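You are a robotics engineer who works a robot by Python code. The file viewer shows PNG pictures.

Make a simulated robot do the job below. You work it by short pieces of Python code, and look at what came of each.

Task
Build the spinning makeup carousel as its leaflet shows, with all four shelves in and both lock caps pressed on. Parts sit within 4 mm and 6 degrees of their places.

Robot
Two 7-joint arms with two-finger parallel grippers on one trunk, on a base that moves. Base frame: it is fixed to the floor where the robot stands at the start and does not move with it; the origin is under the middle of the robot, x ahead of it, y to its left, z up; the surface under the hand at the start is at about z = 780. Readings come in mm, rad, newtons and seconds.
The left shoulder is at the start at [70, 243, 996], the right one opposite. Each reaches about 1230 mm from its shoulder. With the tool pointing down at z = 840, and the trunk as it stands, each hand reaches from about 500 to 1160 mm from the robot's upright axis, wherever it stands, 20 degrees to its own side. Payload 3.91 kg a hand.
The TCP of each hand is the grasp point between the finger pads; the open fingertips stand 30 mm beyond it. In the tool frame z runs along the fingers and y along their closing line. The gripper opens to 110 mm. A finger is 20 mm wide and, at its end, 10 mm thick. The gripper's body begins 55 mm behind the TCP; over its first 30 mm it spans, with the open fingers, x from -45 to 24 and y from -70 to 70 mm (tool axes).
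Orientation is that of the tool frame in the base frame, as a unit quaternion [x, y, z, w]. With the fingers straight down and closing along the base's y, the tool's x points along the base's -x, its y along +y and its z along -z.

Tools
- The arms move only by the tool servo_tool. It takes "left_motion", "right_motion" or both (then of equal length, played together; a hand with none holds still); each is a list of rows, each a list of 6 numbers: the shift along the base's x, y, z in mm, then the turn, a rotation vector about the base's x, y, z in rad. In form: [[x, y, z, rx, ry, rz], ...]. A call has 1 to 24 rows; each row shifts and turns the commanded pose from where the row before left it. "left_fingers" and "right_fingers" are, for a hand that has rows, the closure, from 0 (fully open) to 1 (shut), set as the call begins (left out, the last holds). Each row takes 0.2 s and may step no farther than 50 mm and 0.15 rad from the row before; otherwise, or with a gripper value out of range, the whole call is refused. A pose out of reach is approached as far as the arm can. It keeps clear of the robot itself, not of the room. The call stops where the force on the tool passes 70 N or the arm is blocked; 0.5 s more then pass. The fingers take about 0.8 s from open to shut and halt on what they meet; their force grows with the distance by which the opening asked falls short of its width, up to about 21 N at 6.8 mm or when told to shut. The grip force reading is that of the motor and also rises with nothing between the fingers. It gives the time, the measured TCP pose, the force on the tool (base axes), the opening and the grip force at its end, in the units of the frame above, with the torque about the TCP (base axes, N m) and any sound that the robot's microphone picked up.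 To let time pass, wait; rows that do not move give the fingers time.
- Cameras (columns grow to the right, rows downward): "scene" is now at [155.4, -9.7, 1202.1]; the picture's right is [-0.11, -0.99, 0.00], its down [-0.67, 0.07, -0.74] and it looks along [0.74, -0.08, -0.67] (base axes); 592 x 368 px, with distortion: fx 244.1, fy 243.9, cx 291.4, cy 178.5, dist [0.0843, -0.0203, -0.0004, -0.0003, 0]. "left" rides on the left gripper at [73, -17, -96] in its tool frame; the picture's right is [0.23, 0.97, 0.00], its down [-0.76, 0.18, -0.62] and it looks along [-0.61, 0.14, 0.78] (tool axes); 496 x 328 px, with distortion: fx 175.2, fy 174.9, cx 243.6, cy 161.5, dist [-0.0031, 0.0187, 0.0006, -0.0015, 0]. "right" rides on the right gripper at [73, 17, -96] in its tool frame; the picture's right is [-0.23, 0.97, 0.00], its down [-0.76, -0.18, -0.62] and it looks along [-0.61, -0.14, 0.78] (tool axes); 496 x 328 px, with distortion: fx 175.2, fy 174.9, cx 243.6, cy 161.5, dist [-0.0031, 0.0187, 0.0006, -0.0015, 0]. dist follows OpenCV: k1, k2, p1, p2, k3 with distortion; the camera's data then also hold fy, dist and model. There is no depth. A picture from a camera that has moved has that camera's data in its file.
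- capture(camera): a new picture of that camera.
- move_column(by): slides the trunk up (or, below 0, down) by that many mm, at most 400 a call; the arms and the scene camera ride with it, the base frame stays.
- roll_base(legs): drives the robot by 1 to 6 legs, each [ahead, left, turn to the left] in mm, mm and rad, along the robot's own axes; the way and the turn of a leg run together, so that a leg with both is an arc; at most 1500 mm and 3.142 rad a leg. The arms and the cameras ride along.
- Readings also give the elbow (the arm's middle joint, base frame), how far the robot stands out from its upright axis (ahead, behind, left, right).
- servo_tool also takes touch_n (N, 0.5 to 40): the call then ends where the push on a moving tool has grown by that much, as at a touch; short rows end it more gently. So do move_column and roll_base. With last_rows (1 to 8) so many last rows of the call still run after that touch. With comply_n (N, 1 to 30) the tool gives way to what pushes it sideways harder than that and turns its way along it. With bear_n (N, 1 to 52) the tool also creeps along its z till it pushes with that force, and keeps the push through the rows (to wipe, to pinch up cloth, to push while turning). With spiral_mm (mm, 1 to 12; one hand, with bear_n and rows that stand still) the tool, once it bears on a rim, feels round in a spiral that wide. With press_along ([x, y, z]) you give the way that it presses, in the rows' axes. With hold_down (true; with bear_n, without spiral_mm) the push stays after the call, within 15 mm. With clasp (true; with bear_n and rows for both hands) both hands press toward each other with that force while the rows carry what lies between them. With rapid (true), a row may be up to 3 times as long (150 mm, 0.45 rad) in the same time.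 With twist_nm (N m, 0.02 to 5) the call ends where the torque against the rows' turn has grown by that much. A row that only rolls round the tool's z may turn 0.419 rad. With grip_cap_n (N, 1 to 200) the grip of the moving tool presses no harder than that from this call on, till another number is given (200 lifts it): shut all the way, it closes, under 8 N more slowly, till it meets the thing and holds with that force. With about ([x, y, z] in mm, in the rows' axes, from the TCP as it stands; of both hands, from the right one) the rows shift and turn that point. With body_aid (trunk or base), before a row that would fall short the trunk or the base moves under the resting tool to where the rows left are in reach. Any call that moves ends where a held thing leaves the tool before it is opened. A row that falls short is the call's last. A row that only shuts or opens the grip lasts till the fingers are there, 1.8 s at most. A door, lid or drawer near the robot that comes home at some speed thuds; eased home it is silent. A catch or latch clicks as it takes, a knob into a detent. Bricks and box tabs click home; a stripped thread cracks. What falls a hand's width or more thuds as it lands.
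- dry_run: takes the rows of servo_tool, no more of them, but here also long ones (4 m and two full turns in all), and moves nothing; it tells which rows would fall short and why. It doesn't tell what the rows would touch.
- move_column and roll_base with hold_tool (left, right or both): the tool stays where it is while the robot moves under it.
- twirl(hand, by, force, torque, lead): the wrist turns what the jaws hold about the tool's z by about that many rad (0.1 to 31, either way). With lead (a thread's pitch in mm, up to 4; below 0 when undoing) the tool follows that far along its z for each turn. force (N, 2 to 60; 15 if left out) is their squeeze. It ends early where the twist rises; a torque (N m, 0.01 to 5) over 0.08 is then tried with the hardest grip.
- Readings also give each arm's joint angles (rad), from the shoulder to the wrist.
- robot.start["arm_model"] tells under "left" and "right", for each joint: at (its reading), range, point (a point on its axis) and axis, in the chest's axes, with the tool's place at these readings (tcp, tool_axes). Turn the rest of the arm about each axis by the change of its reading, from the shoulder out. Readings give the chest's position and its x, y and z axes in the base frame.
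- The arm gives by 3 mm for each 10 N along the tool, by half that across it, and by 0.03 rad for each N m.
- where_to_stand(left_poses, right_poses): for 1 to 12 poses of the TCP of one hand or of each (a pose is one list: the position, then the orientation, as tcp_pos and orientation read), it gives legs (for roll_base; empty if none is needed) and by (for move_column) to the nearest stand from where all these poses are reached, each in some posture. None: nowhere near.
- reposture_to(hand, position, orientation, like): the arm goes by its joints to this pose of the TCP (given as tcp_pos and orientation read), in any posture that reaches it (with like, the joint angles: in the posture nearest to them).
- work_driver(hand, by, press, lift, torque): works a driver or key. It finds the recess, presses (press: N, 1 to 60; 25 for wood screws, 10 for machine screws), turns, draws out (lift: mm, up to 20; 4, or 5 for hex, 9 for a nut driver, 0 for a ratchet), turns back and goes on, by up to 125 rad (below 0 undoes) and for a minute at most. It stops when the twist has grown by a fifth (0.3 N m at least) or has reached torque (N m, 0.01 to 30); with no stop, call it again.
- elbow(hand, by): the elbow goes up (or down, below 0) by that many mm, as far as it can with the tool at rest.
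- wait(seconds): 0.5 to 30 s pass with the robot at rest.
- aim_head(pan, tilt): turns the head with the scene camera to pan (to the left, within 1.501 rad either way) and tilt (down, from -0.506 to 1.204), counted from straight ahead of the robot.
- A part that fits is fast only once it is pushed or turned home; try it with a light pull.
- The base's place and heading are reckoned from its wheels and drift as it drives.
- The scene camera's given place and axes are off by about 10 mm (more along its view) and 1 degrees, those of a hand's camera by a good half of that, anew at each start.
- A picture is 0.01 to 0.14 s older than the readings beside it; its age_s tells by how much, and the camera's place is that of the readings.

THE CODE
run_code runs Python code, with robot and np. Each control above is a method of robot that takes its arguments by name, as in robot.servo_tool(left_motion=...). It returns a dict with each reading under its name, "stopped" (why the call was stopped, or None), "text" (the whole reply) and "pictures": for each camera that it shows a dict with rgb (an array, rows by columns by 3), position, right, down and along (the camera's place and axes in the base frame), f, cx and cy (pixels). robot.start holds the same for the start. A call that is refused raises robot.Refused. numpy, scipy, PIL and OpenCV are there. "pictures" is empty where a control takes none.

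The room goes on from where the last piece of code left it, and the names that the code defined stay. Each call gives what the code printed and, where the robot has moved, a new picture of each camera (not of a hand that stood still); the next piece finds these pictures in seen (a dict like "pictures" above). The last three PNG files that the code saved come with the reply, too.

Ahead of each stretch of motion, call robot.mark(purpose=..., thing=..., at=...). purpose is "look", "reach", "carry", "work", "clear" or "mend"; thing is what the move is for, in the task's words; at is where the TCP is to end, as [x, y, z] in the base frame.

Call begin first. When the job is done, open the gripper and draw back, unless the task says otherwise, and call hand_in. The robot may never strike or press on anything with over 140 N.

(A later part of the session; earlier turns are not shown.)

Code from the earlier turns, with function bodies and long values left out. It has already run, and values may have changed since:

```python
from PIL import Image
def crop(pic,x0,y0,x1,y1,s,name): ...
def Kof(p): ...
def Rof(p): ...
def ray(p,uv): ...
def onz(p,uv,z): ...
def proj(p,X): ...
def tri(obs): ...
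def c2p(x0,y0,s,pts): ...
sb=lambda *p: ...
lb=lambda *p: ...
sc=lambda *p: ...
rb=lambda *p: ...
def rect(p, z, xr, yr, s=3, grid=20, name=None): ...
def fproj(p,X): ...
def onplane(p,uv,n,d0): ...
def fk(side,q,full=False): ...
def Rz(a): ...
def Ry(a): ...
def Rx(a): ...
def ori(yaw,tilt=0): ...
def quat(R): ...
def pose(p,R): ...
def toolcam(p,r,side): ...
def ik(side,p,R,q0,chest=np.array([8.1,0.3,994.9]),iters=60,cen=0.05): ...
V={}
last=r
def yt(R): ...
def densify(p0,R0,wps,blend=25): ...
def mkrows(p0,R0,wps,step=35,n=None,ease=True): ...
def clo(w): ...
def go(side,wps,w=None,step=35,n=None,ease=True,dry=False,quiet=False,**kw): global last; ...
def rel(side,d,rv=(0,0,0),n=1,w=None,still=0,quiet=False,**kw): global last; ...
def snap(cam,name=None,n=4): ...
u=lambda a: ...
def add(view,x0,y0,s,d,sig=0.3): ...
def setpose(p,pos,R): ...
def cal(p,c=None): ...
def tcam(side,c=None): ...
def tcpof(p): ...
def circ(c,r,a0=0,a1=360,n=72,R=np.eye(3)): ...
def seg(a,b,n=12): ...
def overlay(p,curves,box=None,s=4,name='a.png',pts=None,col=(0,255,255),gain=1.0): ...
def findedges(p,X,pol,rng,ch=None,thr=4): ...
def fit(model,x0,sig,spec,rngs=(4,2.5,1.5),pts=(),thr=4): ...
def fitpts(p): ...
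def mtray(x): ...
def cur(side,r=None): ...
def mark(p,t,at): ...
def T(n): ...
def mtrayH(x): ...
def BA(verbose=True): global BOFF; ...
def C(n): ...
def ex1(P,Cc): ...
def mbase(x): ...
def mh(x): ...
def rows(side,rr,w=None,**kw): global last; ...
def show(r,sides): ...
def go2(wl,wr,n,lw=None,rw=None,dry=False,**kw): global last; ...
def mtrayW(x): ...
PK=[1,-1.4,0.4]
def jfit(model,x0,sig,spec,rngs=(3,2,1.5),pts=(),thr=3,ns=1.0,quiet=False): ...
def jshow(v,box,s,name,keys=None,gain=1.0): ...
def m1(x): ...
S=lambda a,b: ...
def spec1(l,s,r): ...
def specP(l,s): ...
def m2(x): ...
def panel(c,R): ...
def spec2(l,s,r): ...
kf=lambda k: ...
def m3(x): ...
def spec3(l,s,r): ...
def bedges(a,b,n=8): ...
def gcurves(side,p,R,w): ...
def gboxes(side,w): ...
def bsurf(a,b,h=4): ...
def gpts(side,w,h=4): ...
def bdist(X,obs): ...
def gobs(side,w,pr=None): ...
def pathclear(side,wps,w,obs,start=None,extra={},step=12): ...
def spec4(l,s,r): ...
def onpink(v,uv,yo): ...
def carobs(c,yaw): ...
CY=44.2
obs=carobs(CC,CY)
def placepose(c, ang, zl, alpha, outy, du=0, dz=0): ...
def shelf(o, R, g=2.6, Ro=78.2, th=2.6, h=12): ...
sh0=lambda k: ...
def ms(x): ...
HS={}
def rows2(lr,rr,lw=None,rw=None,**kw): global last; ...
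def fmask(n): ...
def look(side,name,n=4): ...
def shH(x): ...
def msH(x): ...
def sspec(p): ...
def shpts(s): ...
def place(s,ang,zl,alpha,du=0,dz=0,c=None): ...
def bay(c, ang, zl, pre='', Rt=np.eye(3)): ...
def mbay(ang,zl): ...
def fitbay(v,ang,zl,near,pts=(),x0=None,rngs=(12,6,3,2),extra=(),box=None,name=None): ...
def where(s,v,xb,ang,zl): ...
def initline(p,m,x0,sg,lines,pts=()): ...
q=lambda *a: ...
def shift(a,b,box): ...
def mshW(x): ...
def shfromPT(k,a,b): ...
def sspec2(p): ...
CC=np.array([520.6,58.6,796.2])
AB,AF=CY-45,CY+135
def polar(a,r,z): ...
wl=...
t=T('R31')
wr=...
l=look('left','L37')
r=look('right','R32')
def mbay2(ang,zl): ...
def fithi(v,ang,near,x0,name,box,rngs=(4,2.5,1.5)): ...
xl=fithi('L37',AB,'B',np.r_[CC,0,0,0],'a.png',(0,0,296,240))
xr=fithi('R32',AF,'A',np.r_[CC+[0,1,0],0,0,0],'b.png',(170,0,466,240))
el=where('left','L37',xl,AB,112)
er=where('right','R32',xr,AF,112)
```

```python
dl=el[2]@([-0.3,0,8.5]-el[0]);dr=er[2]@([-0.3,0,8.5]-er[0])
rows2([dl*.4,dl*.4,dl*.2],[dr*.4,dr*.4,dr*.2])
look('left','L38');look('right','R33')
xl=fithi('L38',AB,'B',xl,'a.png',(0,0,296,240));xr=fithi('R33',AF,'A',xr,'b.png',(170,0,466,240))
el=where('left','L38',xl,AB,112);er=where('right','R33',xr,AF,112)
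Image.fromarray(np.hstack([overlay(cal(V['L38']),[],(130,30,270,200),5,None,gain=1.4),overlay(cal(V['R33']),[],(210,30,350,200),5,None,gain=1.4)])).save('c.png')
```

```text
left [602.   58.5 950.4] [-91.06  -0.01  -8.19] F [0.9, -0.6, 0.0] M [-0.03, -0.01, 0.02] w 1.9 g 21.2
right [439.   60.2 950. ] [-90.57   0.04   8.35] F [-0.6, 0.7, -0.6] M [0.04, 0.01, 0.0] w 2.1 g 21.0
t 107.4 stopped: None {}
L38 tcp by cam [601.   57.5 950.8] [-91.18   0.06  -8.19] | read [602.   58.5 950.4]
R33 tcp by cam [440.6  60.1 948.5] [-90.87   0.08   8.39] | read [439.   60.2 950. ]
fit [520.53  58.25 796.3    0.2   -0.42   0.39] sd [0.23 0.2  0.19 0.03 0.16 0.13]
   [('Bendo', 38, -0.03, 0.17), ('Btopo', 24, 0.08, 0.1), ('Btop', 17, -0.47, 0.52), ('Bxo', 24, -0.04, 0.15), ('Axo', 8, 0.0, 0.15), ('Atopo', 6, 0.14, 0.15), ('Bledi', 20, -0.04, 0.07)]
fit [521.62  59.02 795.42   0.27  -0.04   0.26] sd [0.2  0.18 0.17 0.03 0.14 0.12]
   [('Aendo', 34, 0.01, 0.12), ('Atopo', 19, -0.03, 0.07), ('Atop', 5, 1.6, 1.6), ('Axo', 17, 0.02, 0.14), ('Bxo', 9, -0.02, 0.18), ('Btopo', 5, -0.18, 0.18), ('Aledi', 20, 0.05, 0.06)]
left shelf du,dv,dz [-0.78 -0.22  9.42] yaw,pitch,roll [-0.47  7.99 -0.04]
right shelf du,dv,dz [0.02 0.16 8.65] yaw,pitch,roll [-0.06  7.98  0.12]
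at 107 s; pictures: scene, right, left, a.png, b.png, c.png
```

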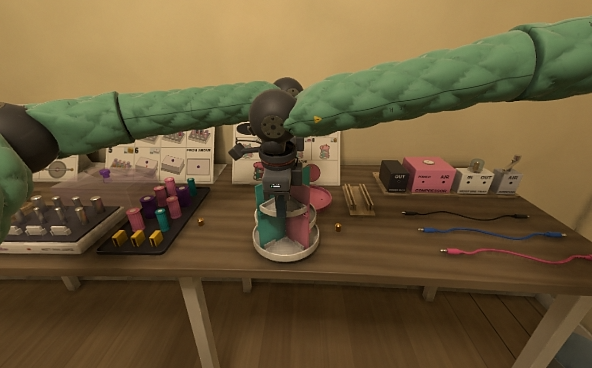

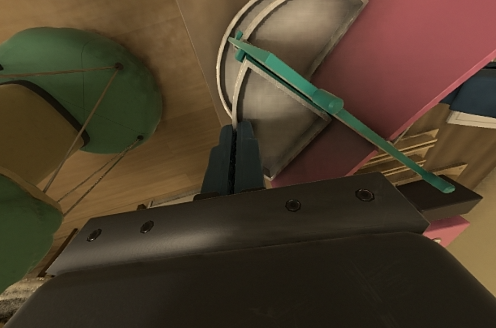

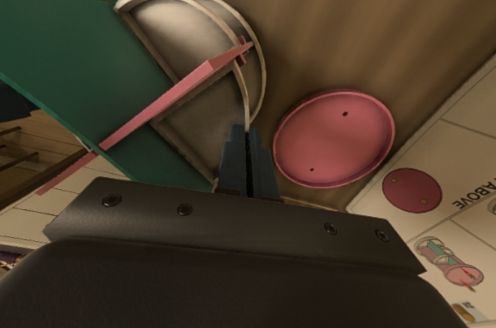

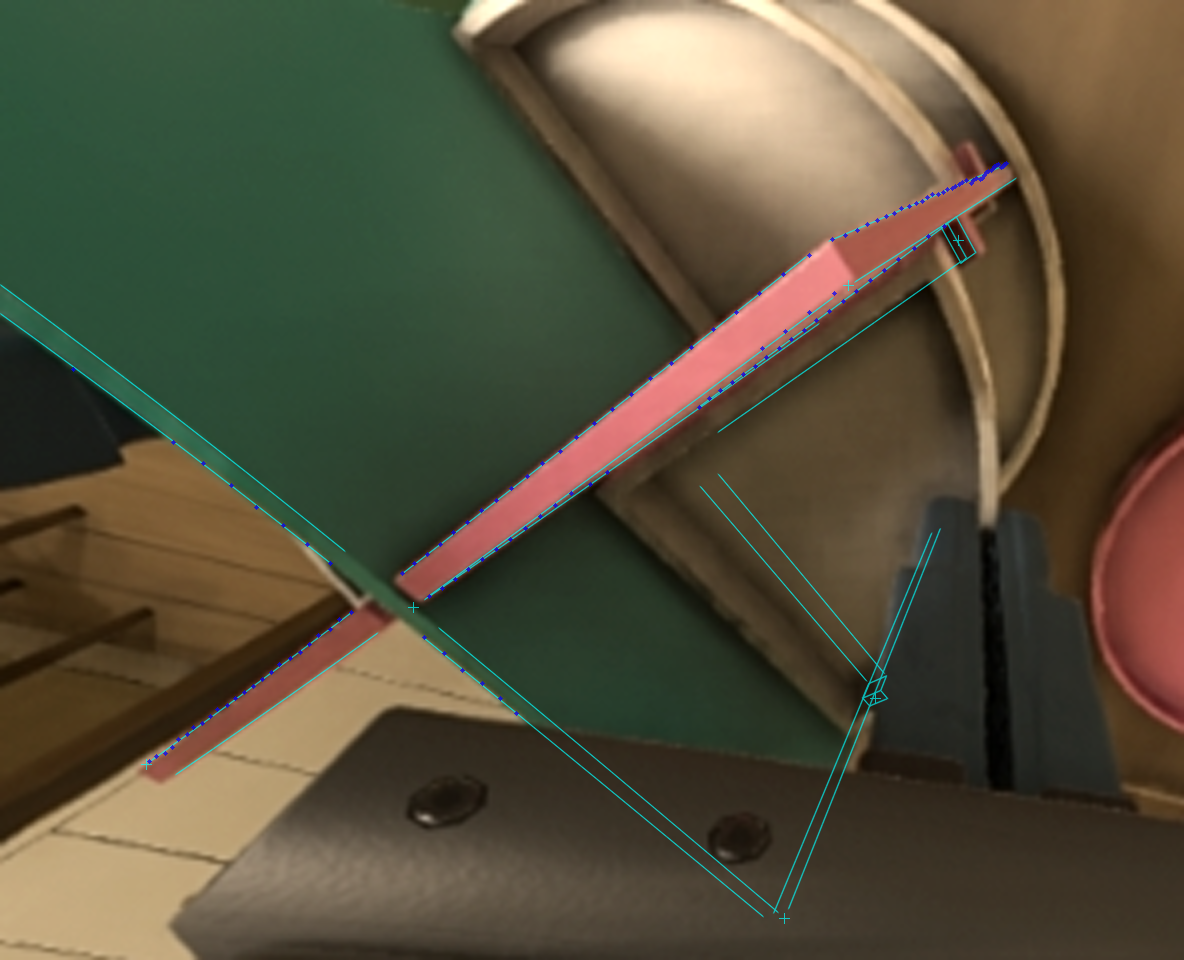

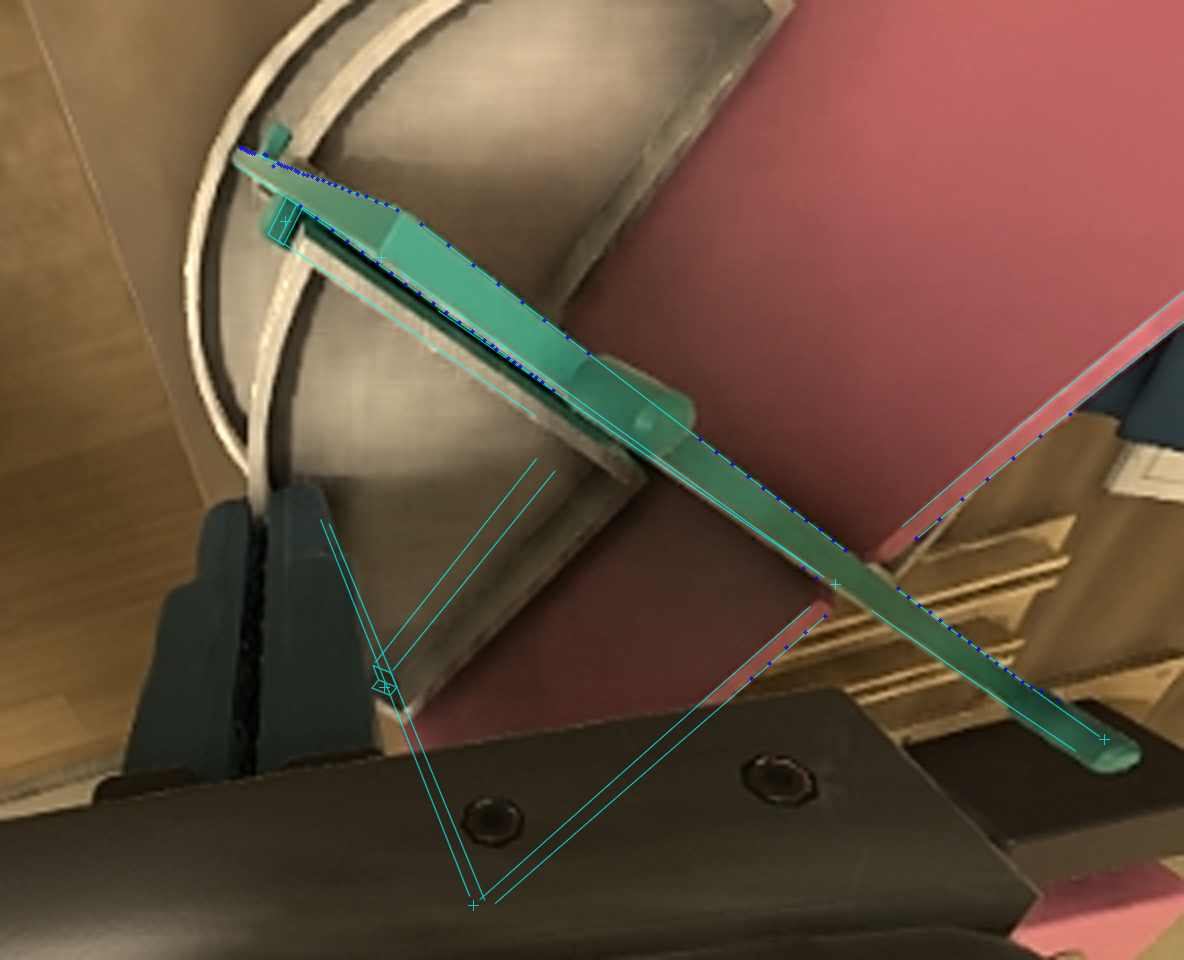

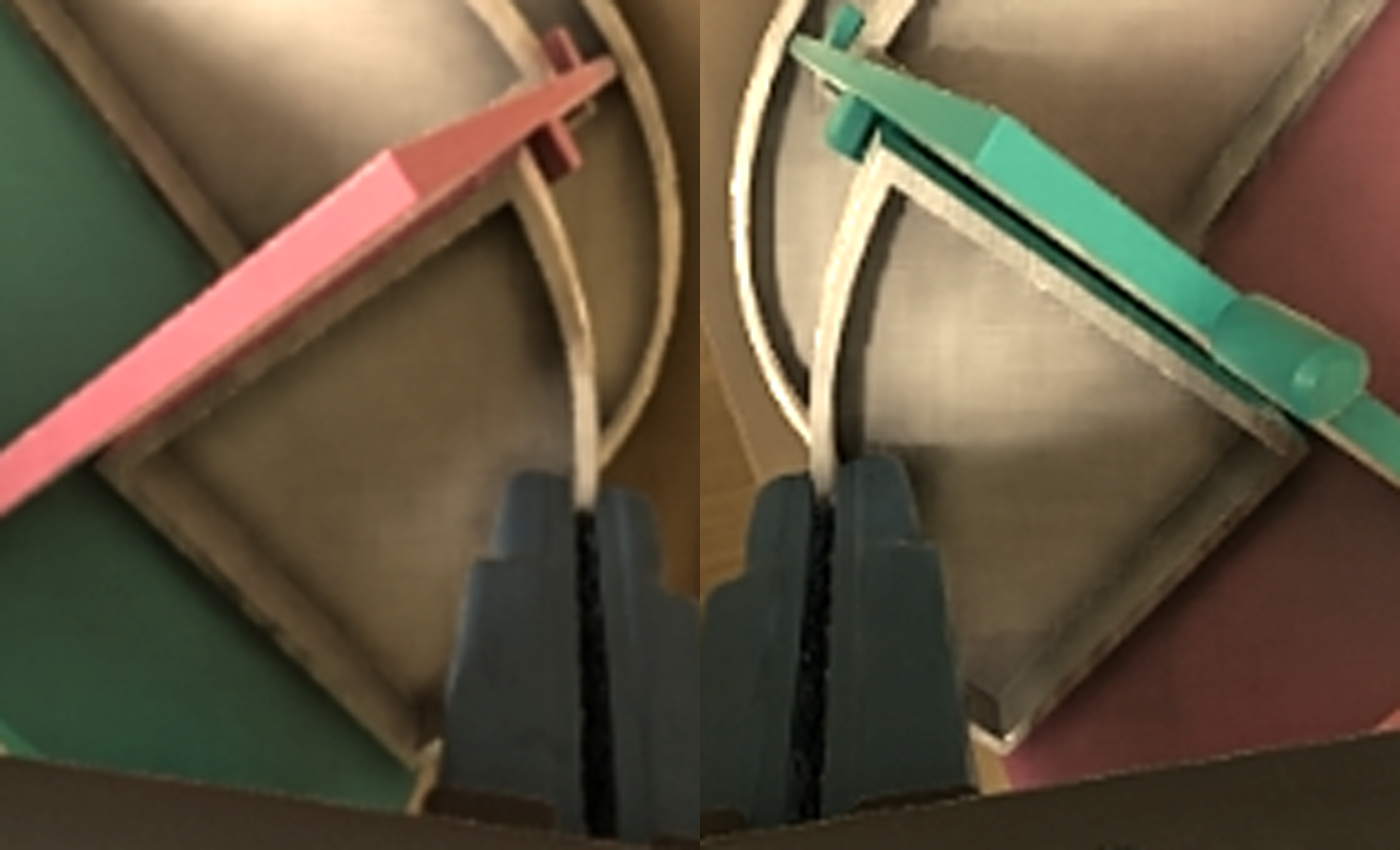

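```python
rows('left',[[0,0,-1.4]]*10,touch_n=3)
rows('right',[er[2]@[-0.6,-0.3,-1.4]]+[[0,0,-1.4]]*9,touch_n=3)
look('left','L39');look('right','R34');snap('scene','S36')
xl=fithi('L39',AB,'B',xl,'a.png',(0,0,296,240));xr=fithi('R34',AF,'A',xr,'b.png',(170,0,466,240))
el=where('left','L39',xl,AB,112);er=where('right','R34',xr,AF,112)
crop(V['S36'],235,160,335,270,9,'a.png')
Image.fromarray(np.hstack([overlay(cal(V['L39']),[],(130,30,270,200),5,None,gain=1.4),overlay(cal(V['R34']),[],(210,30,350,200),5,None,gain=1.4)])).save('c.png')
```

```text
left [601.9  57.5 943.2] [-91.06  -0.01  -8.19] F [-1.2, -0.3, -0.5] M [0.01, 0.0, 0.0] w 1.9 g 20.9
t 109.5 stopped: stopped in row 8 (left hand): the force on the tool changed by as much as was asked; the commanded pose now lies on the row's line, as far along as the tool got {}
right [440.1  60.5 942.7] [-90.57   0.04   8.35] F [-0.8, 1.1, 0.9] M [-0.02, 0.03, 0.01] w 2.1 g 21.3
t 111.4 stopped: stopped in row 7 (right hand): the force on the tool changed by as much as was asked; the commanded pose now lies on the row's line, as far along as the tool got {}
L39 tcp by cam [600.7  57.3 943.3] [-91.16  -0.06  -8.18] | read [601.8  57.5 943.4]
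R34 tcp by cam [441.1  60.1 942. ] [-90.9    0.08   8.45] | read [440.1  60.5 942.7]
fit [521.25  58.94 797.09   0.18  -0.36   0.75] sd [0.25 0.21 0.18 0.03 0.16 0.13]
   [('Bendo', 34, 0.02, 0.2), ('Btopo', 24, 0.2, 0.2), ('Btop', 24, -0.5, 0.5), ('Bxo', 24, 0.01, 0.12), ('Axo', 9, 0.01, 0.19), ('Atopo', 2, -0.06, 0.06), ('Bledi', 20, 0.06, 0.1)]
fit [521.79  57.8  795.63   0.06  -0.41   0.27] sd [0.21 0.19 0.17 0.03 0.16 0.14]
   [('Aendo', 33, 0.0, 0.09), ('Atopo', 20, 0.01, 0.16), ('Atop', 19, 0.0, 0.12), ('Axo', 16, -0.06, 0.06), ('Bxo', 6, 0.05, 0.11), ('Btopo', 2, 0.15, 0.15), ('Aledi', 20, -0.09, 0.11), ('Bend', 1, -0.34, 0.34)]
left shelf du,dv,dz [-1.82 -1.13  1.06] yaw,pitch,roll [-0.42  7.98  0.09]
right shelf du,dv,dz [-0.3  -0.84  1.96] yaw,pitch,roll [0.13 8.05 0.12]
at 111 s; pictures: scene, right, left, b.png, a.png, c.png
```

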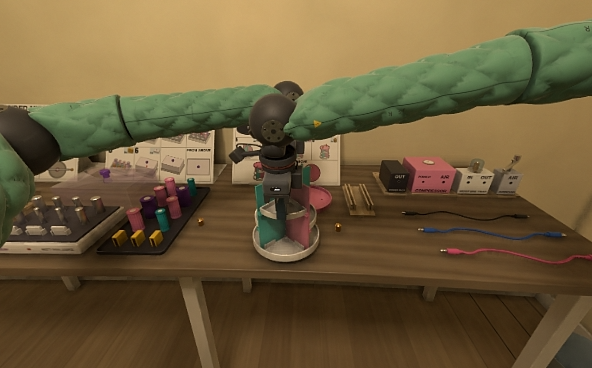

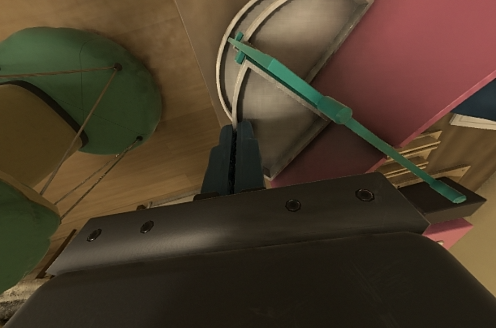

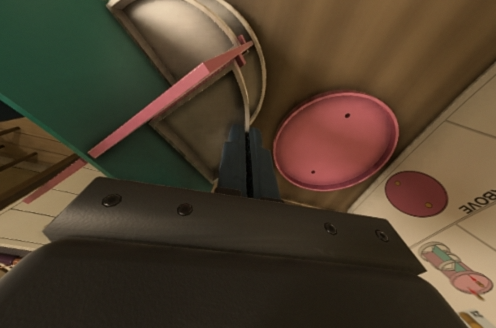

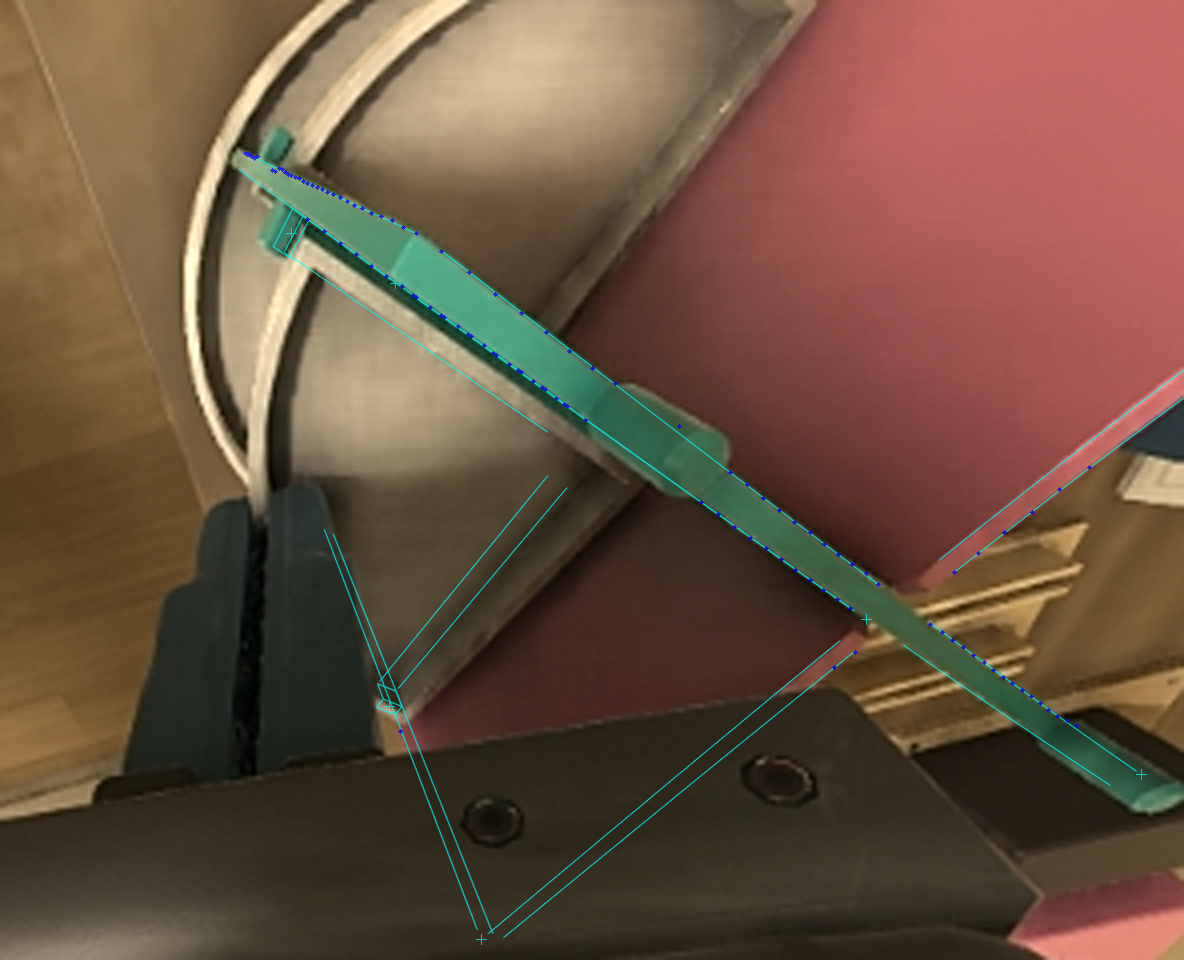

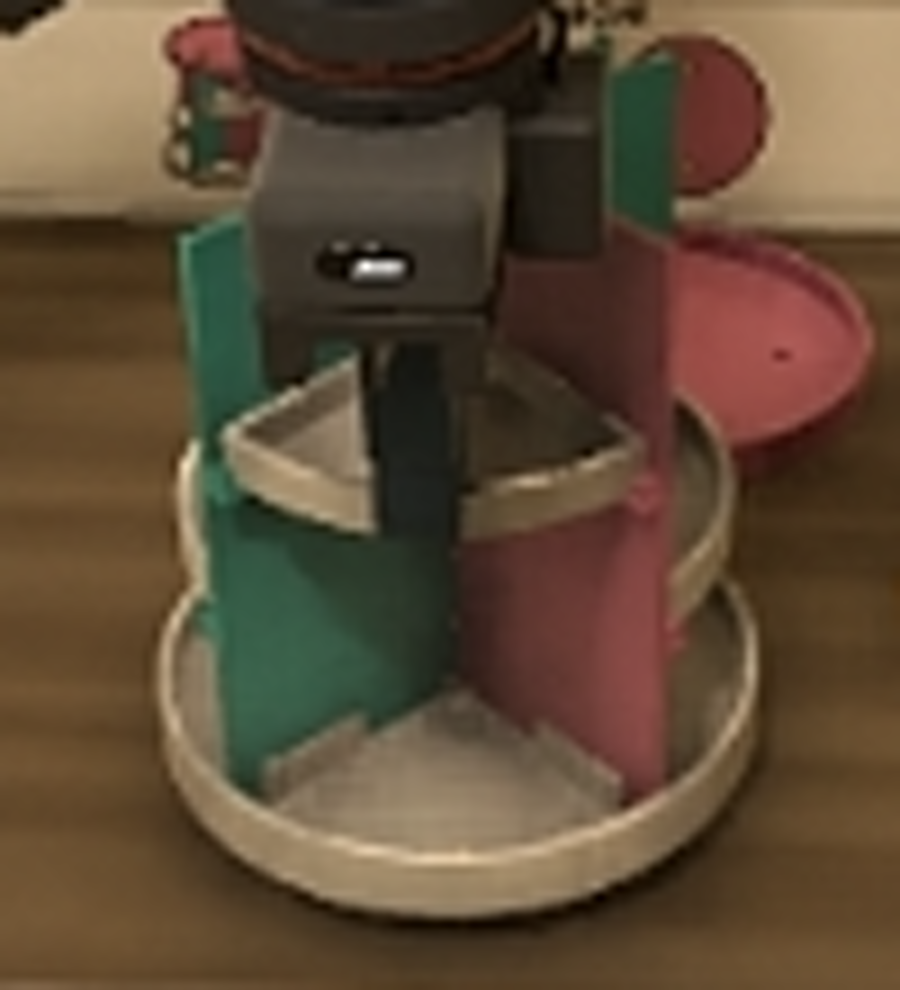

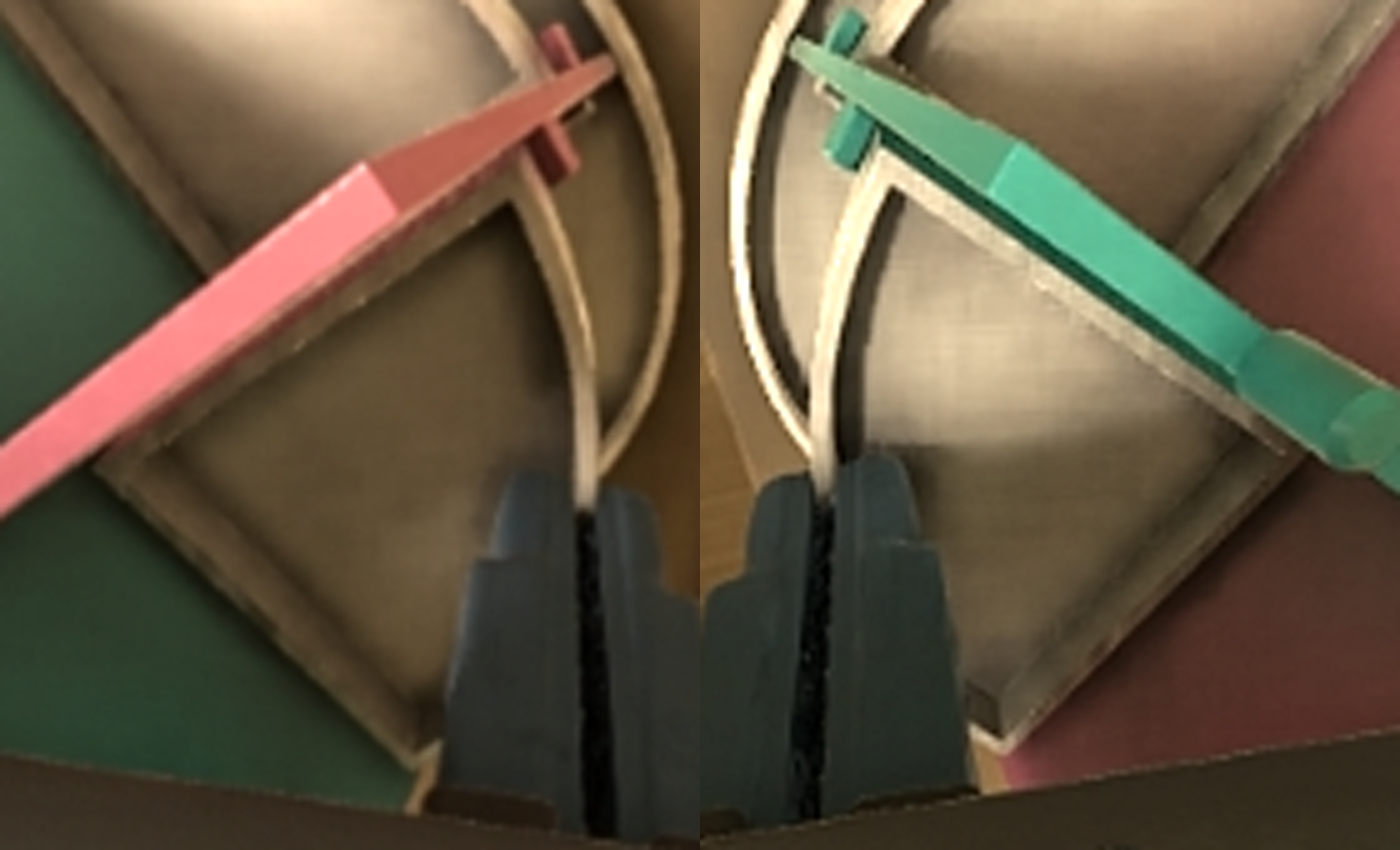

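```python
mark('clear','two upper shelves',cur('left')[0]+[2,0,17])
rows2([[0,0,0]],[[0,0,0]],14,14)
up=[[0.4,0,4],[0.8,0,8],[0.6,0,6]]
rows2([el[2]@a for a in up],[er[2]@a for a in up])
look('left','L40');look('right','R35');snap('scene','S37')
xl=fithi('L40',AB,'B',np.r_[CC,0,-.3,.2],'a.png',(0,0,296,240),(5,2.5,1.5));xr=fithi('R35',AF,'A',xr,'b.png',(170,0,466,240),(5,2.5,1.5))
f=lambda x,an:[c for k,c in mshW(np.r_[x[:2],x[2]+112.5,an+x[3],0,0]).items() if k[1]=='o']
crop(V['S37'],235,160,335,270,9,'a.png')
Image.fromarray(np.hstack([overlay(cal(V['L40']),f(xl,AB),(130,30,270,200),5,None,gain=1.4),overlay(cal(V['R35']),f(xr,AF),(210,30,350,200),5,None,gain=1.4)])).save('c.png')
```

```text
left [602.1  57.6 943.4] [-91.06  -0.01  -8.19] F [0.5, -0.4, -0.6] M [0.03, 0.01, -0.02] w 13.9 g 0.0
right [440.   59.3 942.9] [-90.58   0.2    8.35] F [-0.5, 0.1, 0.7] M [0.02, 0.0, 0.03] w 13.8 g 0.0
t 112.3 stopped: None {'left_mean force': [-0.07, -0.1, -0.12], 'right_mean force': [0.05, 0.32, 0.61]}
left [602.2  59.3 960.7] [-91.05   0.08  -8.27] F [0.2, -0.4, -0.5] M [-0.02, 0.0, 0.02] w 13.9 g 0.0
right [436.6  60.3 960.2] [-90.58   0.2    8.35] F [0.9, 0.9, 0.5] M [0.01, -0.02, 0.0] w 13.8 g 0.1
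t 113.2 stopped: None {}
L40 tcp by cam [602.3  56.2 961. ] [-91.19   0.06  -8.2 ] | read [602.2  59.3 960.7]
R35 tcp by cam [438.6  62.2 961.5] [-90.78   0.07   8.47] | read [436.6  60.3 960.2]
fit [519.98  56.92 796.11   0.2   -0.17   0.46] sd [0.23 0.19 0.21 0.03 0.16 0.13]
   [('Bendo', 39, -0.01, 0.21), ('Btopo', 24, 0.03, 0.1), ('Btop', 17, -0.41, 0.5), ('Bxo', 24, -0.01, 0.12), ('Axo', 10, -0.06, 0.16), ('Atopo', 10, -0.13, 0.23), ('Bledi', 20, 0.04, 0.05)]
fit [521.21  60.2  798.58   0.21  -0.4    0.3 ] sd [0.23 0.21 0.23 0.04 0.16 0.14]
   [('Aendo', 33, 0.02, 0.16), ('Atopo', 20, -0.14, 0.14), ('Atop', 17, 1.23, 1.23), ('Axo', 16, -0.04, 0.1), ('Bxo', 8, 0.17, 0.23), ('Btopo', 9, 0.08, 0.08), ('Aledi', 20, -0.08, 0.09)]
at 113 s; pictures: scene, right, left, b.png, a.png, c.png
```

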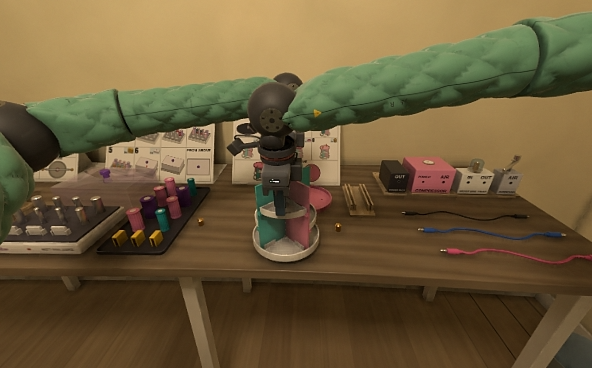

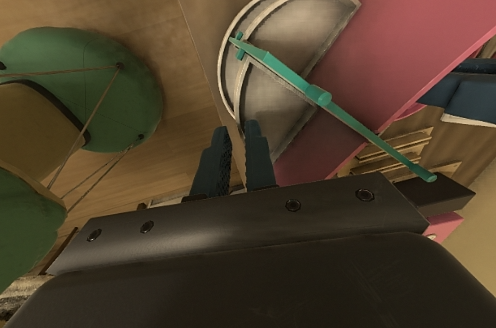

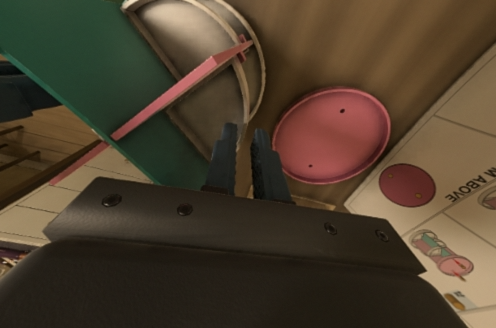

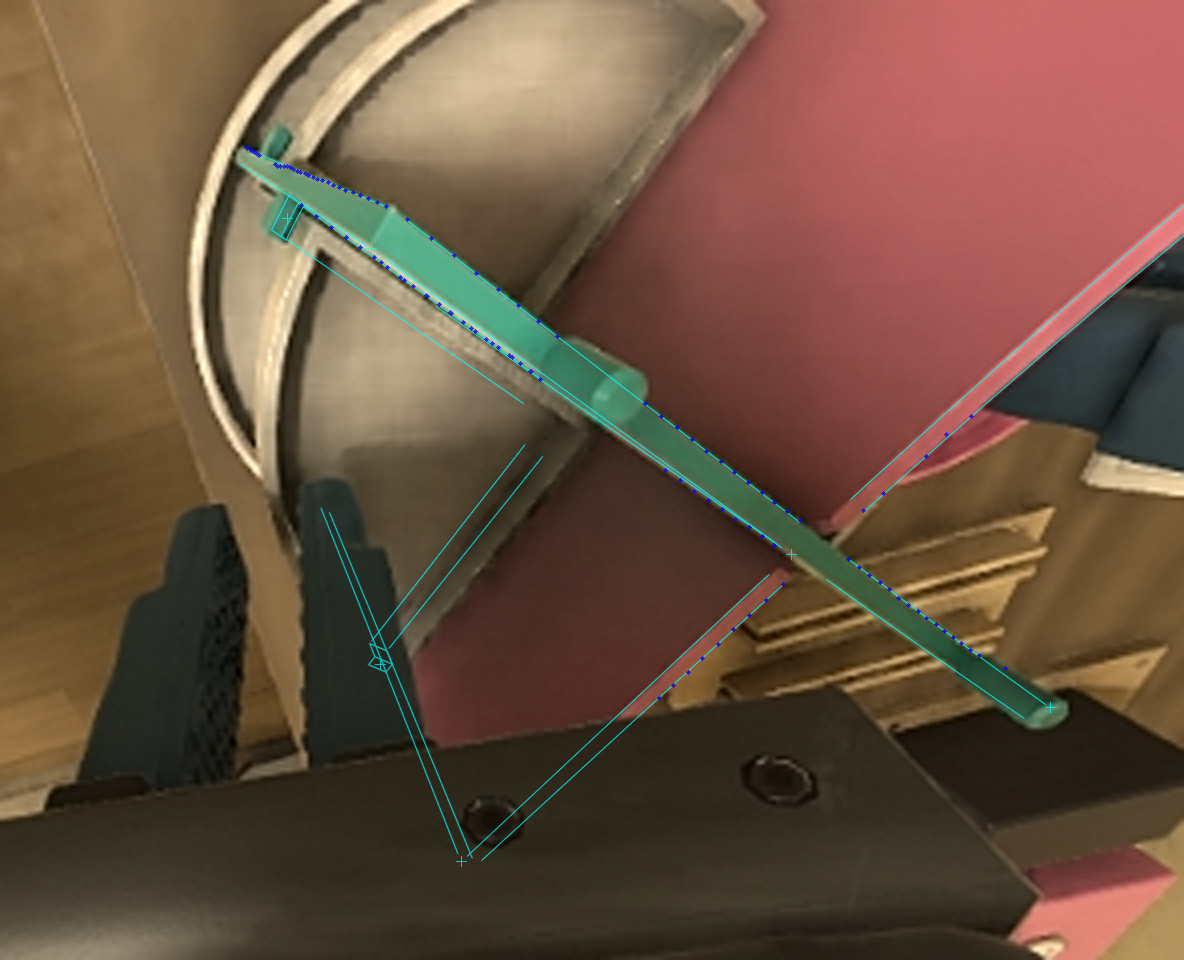

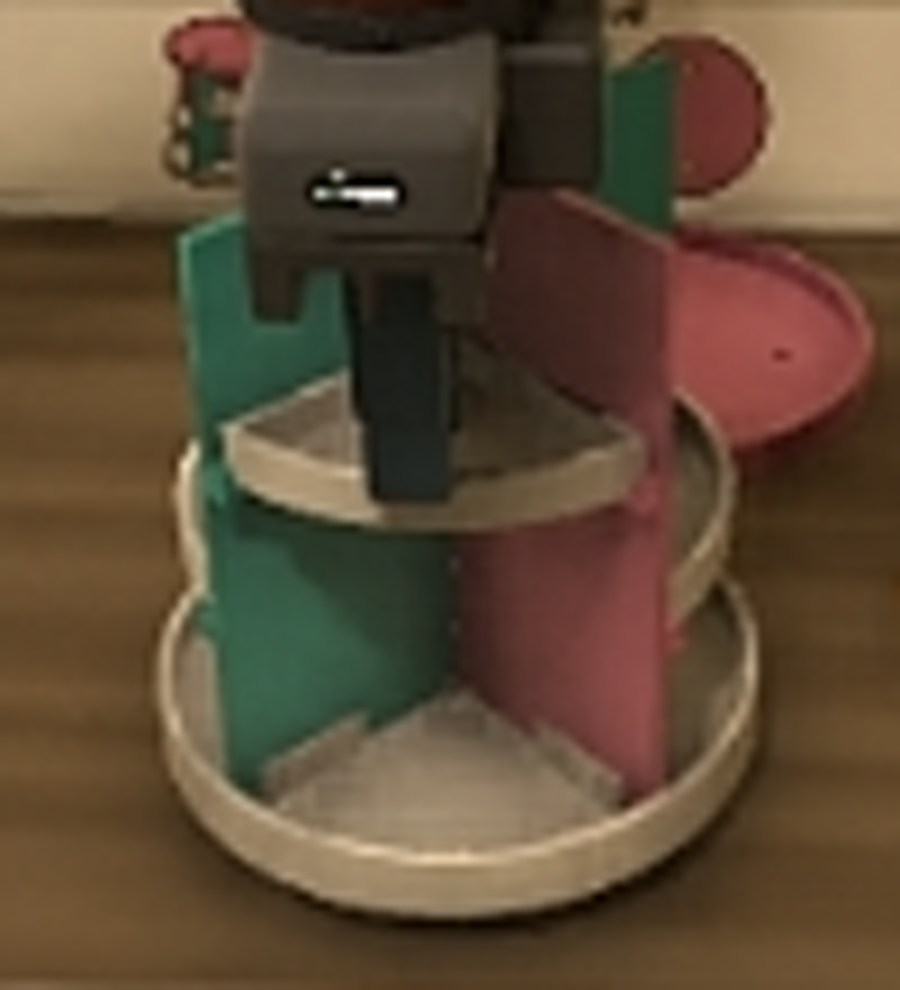

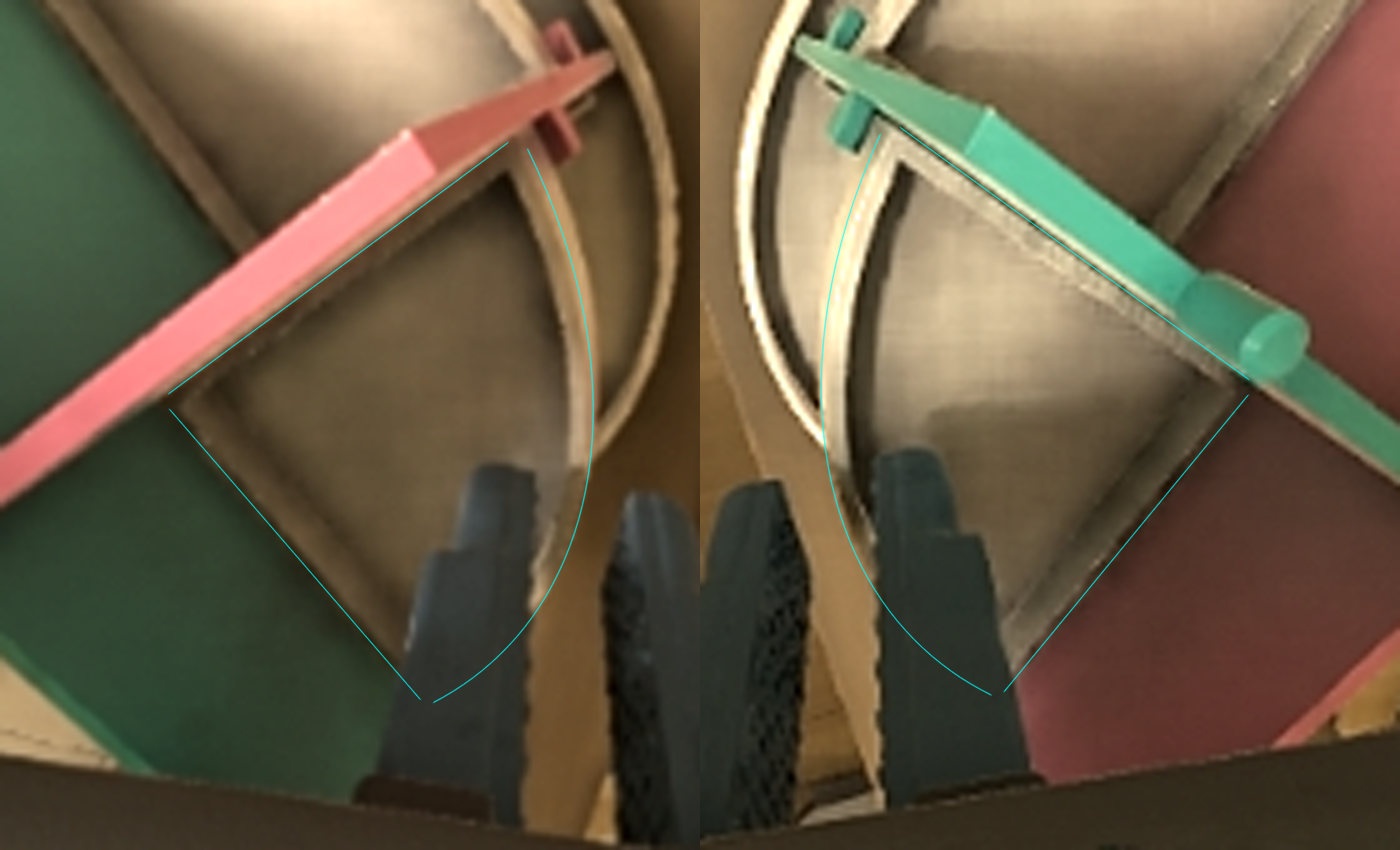

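```python
p=snap('scene','S38')
for s in ('left','right'):
    P,R=cur(s); print(s,P.round(1),yt(R))
print(CC,CY)
crop(V['S38'],100,60,500,368,3,'s.png')
```

```text
left [602.3  56.2 961. ] [-91.19   0.06  -8.2 ]
right [438.6  62.2 961.5] [-90.78   0.07   8.47]
[520.6  58.6 796.2] 44.2
at 113 s; pictures: s.png
```

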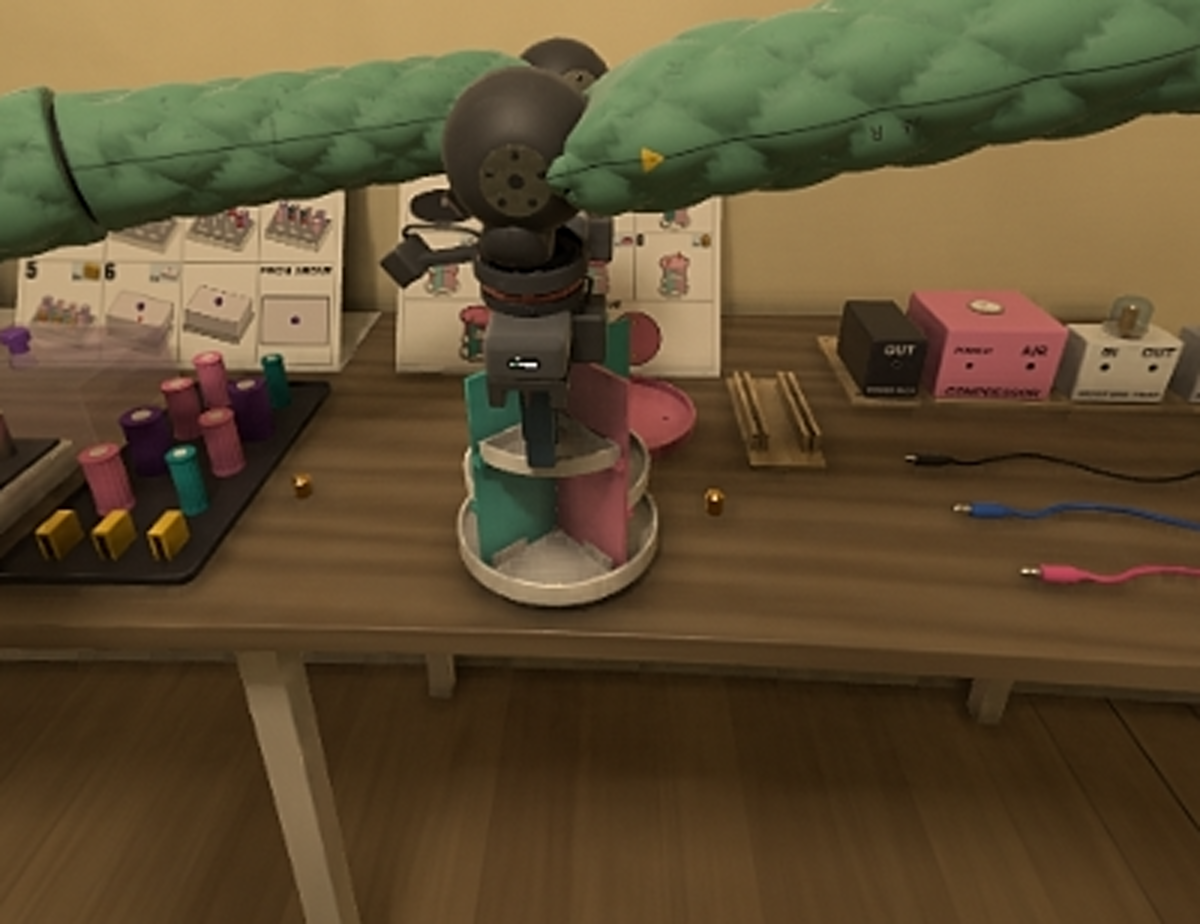

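```python
for k,v in obs.items(): print(k,np.round(v[0],1),np.round(v[2],1),np.round(v[3],1))
print({k:v for k,v in last.items() if k not in('pictures','text')})
print(list(V.keys()))
crop(V['S38'],185,205,217,237,16,'a.png');crop(V['S38'],322,211,354,243,16,'b.png')
```

```text
pan0 [520.6  58.2 795.8] [ 0 -2  0] [ 82   2 180]
lL0 [520.6  58.2 795.8] [14  2 58] [82  8 62]
lR0 [520.6  58.2 795.8] [ 14  -8 108] [ 82  -2 112]
pL0 [520.6  58.2 795.8] [79  2 62] [82  8 68]
pR0 [520.6  58.2 795.8] [ 79  -8 112] [ 82  -2 118]
pan1 [520.6  58.2 795.8] [ 0 -2  0] [ 82   2 180]
lL1 [520.6  58.2 795.8] [ 14   2 108] [ 82   8 112]
lR1 [520.6  58.2 795.8] [14 -8 58] [82 -2 62]
pL1 [520.6  58.2 795.8] [ 79   2 112] [ 82   8 118]
pR1 [520.6  58.2 795.8] [79 -8 62] [82 -2 68]
peg1 [520.6  58.2 795.8] [ 52  -3 180] [ 58   3 194]
pan2 [520.6  58.2 795.8] [ 0 -2  0] [ 82   2 180]
lL2 [520.6  58.2 795.8] [14  2 58] [82  8 62]
lR2 [520.6  58.2 795.8] [ 14  -8 108] [ 82  -2 112]
pL2 [520.6  58.2 795.8] [79  2 62] [82  8 68]
pR2 [520.6  58.2 795.8] [ 79  -8 112] [ 82  -2 118]
pan3 [520.6  58.2 795.8] [ 0 -2  0] [ 82   2 180]
lL3 [520.6  58.2 795.8] [ 14   2 108] [ 82   8 112]
lR3 [520.6  58.2 795.8] [14 -8 58] [82 -2 62]
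pL3 [520.6  58.2 795.8] [ 79   2 112] [ 82   8 118]
pR3 [520.6  58.2 795.8] [79 -8 62] [82 -2 68]
peg3 [520.6  58.2 795.8] [ 52  -3 180] [ 58   3 194]
tray0 [520.6  58.2 795.8] [-88 -23  -4] [88 23 14]
tray1 [520.6  58.2 795.8] [-88 -23  -4] [88 23 14]
tray2 [520.6  58.2 795.8] [-88 -23  -4] [88 23 14]
tray3 [520.6  58.2 795.8] [-88 -23  -4] [88 23 14]
tray4 [520.6  58.2 795.8] [-88 -23  -4] [88 23 14]
tray5 [520.6  58.2 795.8] [-88 -23  -4] [88 23 14]
sh0 [520.6  58.2 795.8] [  0 -25  62] [79 25 74]
shb0 [520.6  58.2 795.8] [  0 -52  62] [66 52 74]
sh1 [520.6  58.2 795.8] [  0 -25  62] [79 25 74]
shb1 [520.6  58.2 795.8] [  0 -52  62] [66 52 74]
{'stopped': None, 't': 113.2, 'left_tcp_pos': [602.2, 59.3, 960.7], 'left_orientation': [0.712, 0.699, -0.051, -0.051], 'left_force': [0.2, -0.4, -0.5], 'left_moment': [-0.02, 0.0, 0.02], 'left_gripper_width': 13.9, 'left_grip_force': 0.0, 'left_joint angles': [1.805, 0.534, -1.592, 1.658, 1.902, -1.71, -0.452], 'left_elbow': [371.4, 490.4, 1107.0], 'right_tcp_pos': [436.6, 60.3, 960.2], 'right_orientation': [0.709, 0.702, 0.05, 0.053], 'right_force': [0.9, 0.9, 0.5], 'right_moment': [0.01, -0.02, 0.0], 'right_gripper_width': 13.8, 'right_grip_force': 0.1, 'right_joint angles': [2.063, 0.431, -1.765, 2.061, -1.323, 1.393, 0.024], 'right_elbow': [356.7, -431.0, 1229.3], "left joints allow a turn about the tool's z of": [2.443, -3.84], "right joints allow a turn about the tool's z of": [3.665, -2.967], 'trunk travel left (down, up)': [-442.0, 498.0], 'robot x, y, heading': [-170.0, -3.0, 0.006], 'stands out': [856.0, 270.0, 567.0, 514.0], 'chest position': [-157.2, 0.8, 997.6], 'chest axes': [[0.9999, 0.0068, -0.0101], [-0.0068, 1.0, -0.0006], [0.0101, 0.0007, 0.9999]], 'head pan, tilt': [0.049, 0.452]}
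['S0', 'L0', 'R0', 'S1', 'L1', 'R1', 'L2', 'S2', 'L3', 'R2', 'S3', 'L4', 'L5', 'L6', 'L7', 'S7', 'L8', 'S8', 'L9', 'S9', 'L10', 'L11', 'R3', 'S11', 'R4', 'R5', 'R6', 'S12', 'R7', 'L12', 'S13', 'R8', 'L13', 'S14', 'R9', 'L14', 'S15', 'R10', 'R11', 'L15', 'S16', 'R12', 'L16', 'S17', 'R13', 'L17', 'S18', 'R14', 'L18', 'S19', 'R15', 'L19', 'S20', 'L20', 'S21', 'L21', 'R16', 'S22', 'L22', 'R17', 'S23', 'L23', 'R18', 'S24', 'L24', 'R19', 'S25', 'L25', 'R20', 'L26', 'R21', 'S26', 'L27', 'R22', 'S27', 'L28', 'S28', 'R23', 'L29', 'S29', 'R24', 'L30', 'L31', 'S30', 'R25', 'R26', 'S31', 'L32', 'R27', 'S32', 'L33', 'R28', 'S33', 'L34', 'R29', 'S34', 'L35', 'R30', 'L36', 'R31', 'L37', 'R32', 'S35', 'L38', 'R33', 'L39', 'R34', 'S36', 'L40', 'R35', 'S37', 'S38']
at 113 s; pictures: a.png, b.png
```

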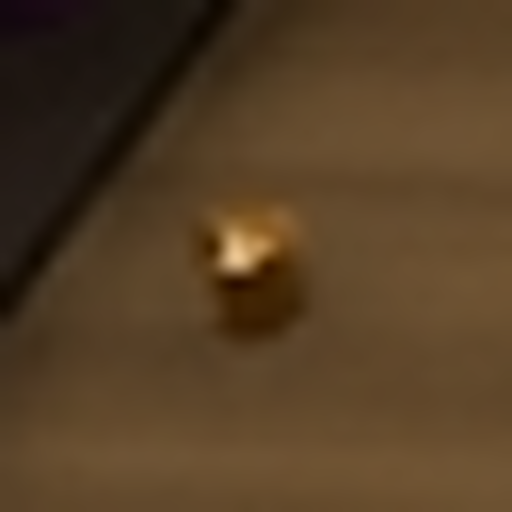

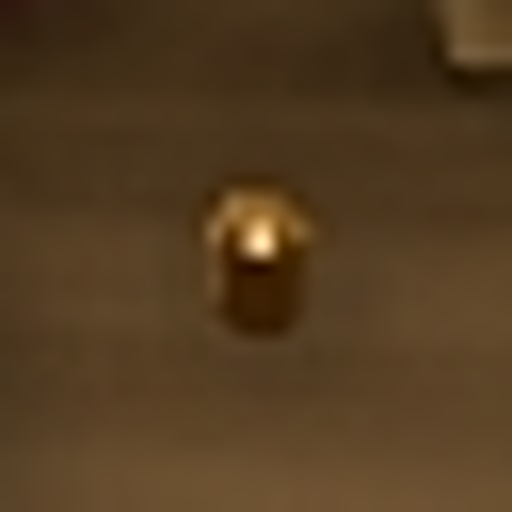

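```python
s=C('S38')
print(onz(s,c2p(185,205,16,(254,272)),788),onz(s,c2p(322,211,16,(259,263)),788))
for i,a in enumerate((CY-45,CY+135)):
    obs['hs%d'%i]=(CC-[0,0,.4],Rz(a),(0,-25,112),(79,25,124));obs['hsb%d'%i]=(CC-[0,0,.4],Rz(a),(0,-52,112),(66,52,124))
wl=[((608,57,985),None),((614,75,1028),ori(-85)),((605,180,1030),ori(-55)),((585,295,965),ori(-18)),((580,315,875),ori(0))]
wr=[((433,62,985),None),((430,45,1030),ori(-85)),((490,-60,1040),ori(-58)),((620,-110,1020),ori(-28)),((722,-92,955),ori(-5)),((730,-82,875),ori(0))]
pathclear('left',wl,14,obs);pathclear('right',wr,14,obs)
pathclear('left',wl,32,obs);pathclear('right',wr,30,obs)
print(densify(*cur('left'),wl)[0],densify(*cur('right'),wr)[0])
go2(wl,wr,20,dry=True)
go('right',wr+[((732,-81.5,817),ori(0)),((720,-85,1040),ori(10)),((581.4,-3.7,1030),ori(44.3)),((581.4,-3.7,1010),ori(48))],n=24,dry=True)
```

```text
[583.927 316.966 788.   ] [571.888 -86.532 788.   ]
clear [9.9, 21.5, 33.2, 36.7, 35.7, 34.8, 35.5, 37.9, 34.7, 30.7, 27.1, 24.6, 23.7, 24.3, 25.2, 26.4, 28.0, 30.7, 34.3, 38.4, 43.3, 48.6, 54.1, 57.9, 62.3, 67.2, 72.5, 78.0, 83.4, 88.1, 93.1, 97.5, 98.8, 100.5, 102.8, 105.5, 108.7, 112.4, 116.4, 120.8, 125.6, 125.8, 126.1, 127.3, 129.5, 132.4, 134.8, 137.4, 139.5, 136.2] (9.9, 'hs0', 'f1')
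clear [10.5, 22.1, 33.3, 36.0, 37.0, 36.1, 37.0, 39.8, 33.9, 28.8, 25.7, 25.2, 26.0, 26.7, 27.5, 29.4, 33.6, 39.4, 46.2, 53.6, 61.5, 67.8, 74.2, 76.8, 75.0, 72.1, 70.2, 69.5, 70.0, 71.5, 74.2, 77.8, 82.2, 87.4, 93.1, 99.0, 101.1, 104.2, 106.8, 108.9, 105.6, 103.0, 101.3, 98.4, 96.1, 94.7, 94.3, 87.6, 80.3, 74.2, 69.6, 66.7, 65.9, 66.2] (10.5, 'hs1', 'f2')
clear [11.8, 23.3, 29.1, 30.4, 29.5, 28.9, 30.1, 33.1, 30.4, 27.0, 24.2, 22.1, 21.1, 21.2, 21.7, 22.3, 23.2, 25.3, 28.3, 32.2, 36.9, 42.1, 47.5, 51.1, 55.3, 60.0, 65.2, 70.6, 76.4, 80.9, 85.7, 90.8, 96.1, 100.5, 102.8, 105.5, 108.7, 112.4, 116.4, 120.8, 125.6, 125.8, 126.1, 127.3, 129.5, 132.4, 134.8, 137.4, 139.5, 136.2] (11.8, 'hs0', 'f2')
clear [12.3, 23.8, 27.8, 30.5, 31.6, 30.9, 32.3, 35.7, 30.5, 26.5, 24.7, 25.2, 26.0, 26.7, 27.7, 30.5, 35.0, 40.8, 47.3, 54.4, 61.9, 68.4, 71.4, 69.6, 67.7, 64.9, 63.3, 62.8, 63.6, 65.5, 68.5, 72.4, 77.2, 82.6, 88.5, 94.6, 97.0, 100.3, 103.5, 107.0, 105.6, 103.0, 101.3, 98.4, 96.1, 94.7, 94.3, 87.6, 80.3, 74.2, 69.6, 66.7, 65.9, 66.2] (12.3, 'hsb1', 'f1')
[  0.     24.653  84.353 258.711 473.753 578.368] [  0.     24.127  83.715 240.637 414.996 548.67  629.689]
every row is in reach
right hand would fall short: row 21, 22, 23, 24 (row 21: the arm would meet the other arm; short by 15.0 mm and 0.052 rad; the last pose is in reach with the trunk moved by -150.0 mm; with body_aid the robot looks for a place from which the rows are in reach)
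at 113 s; pictures: scene
```

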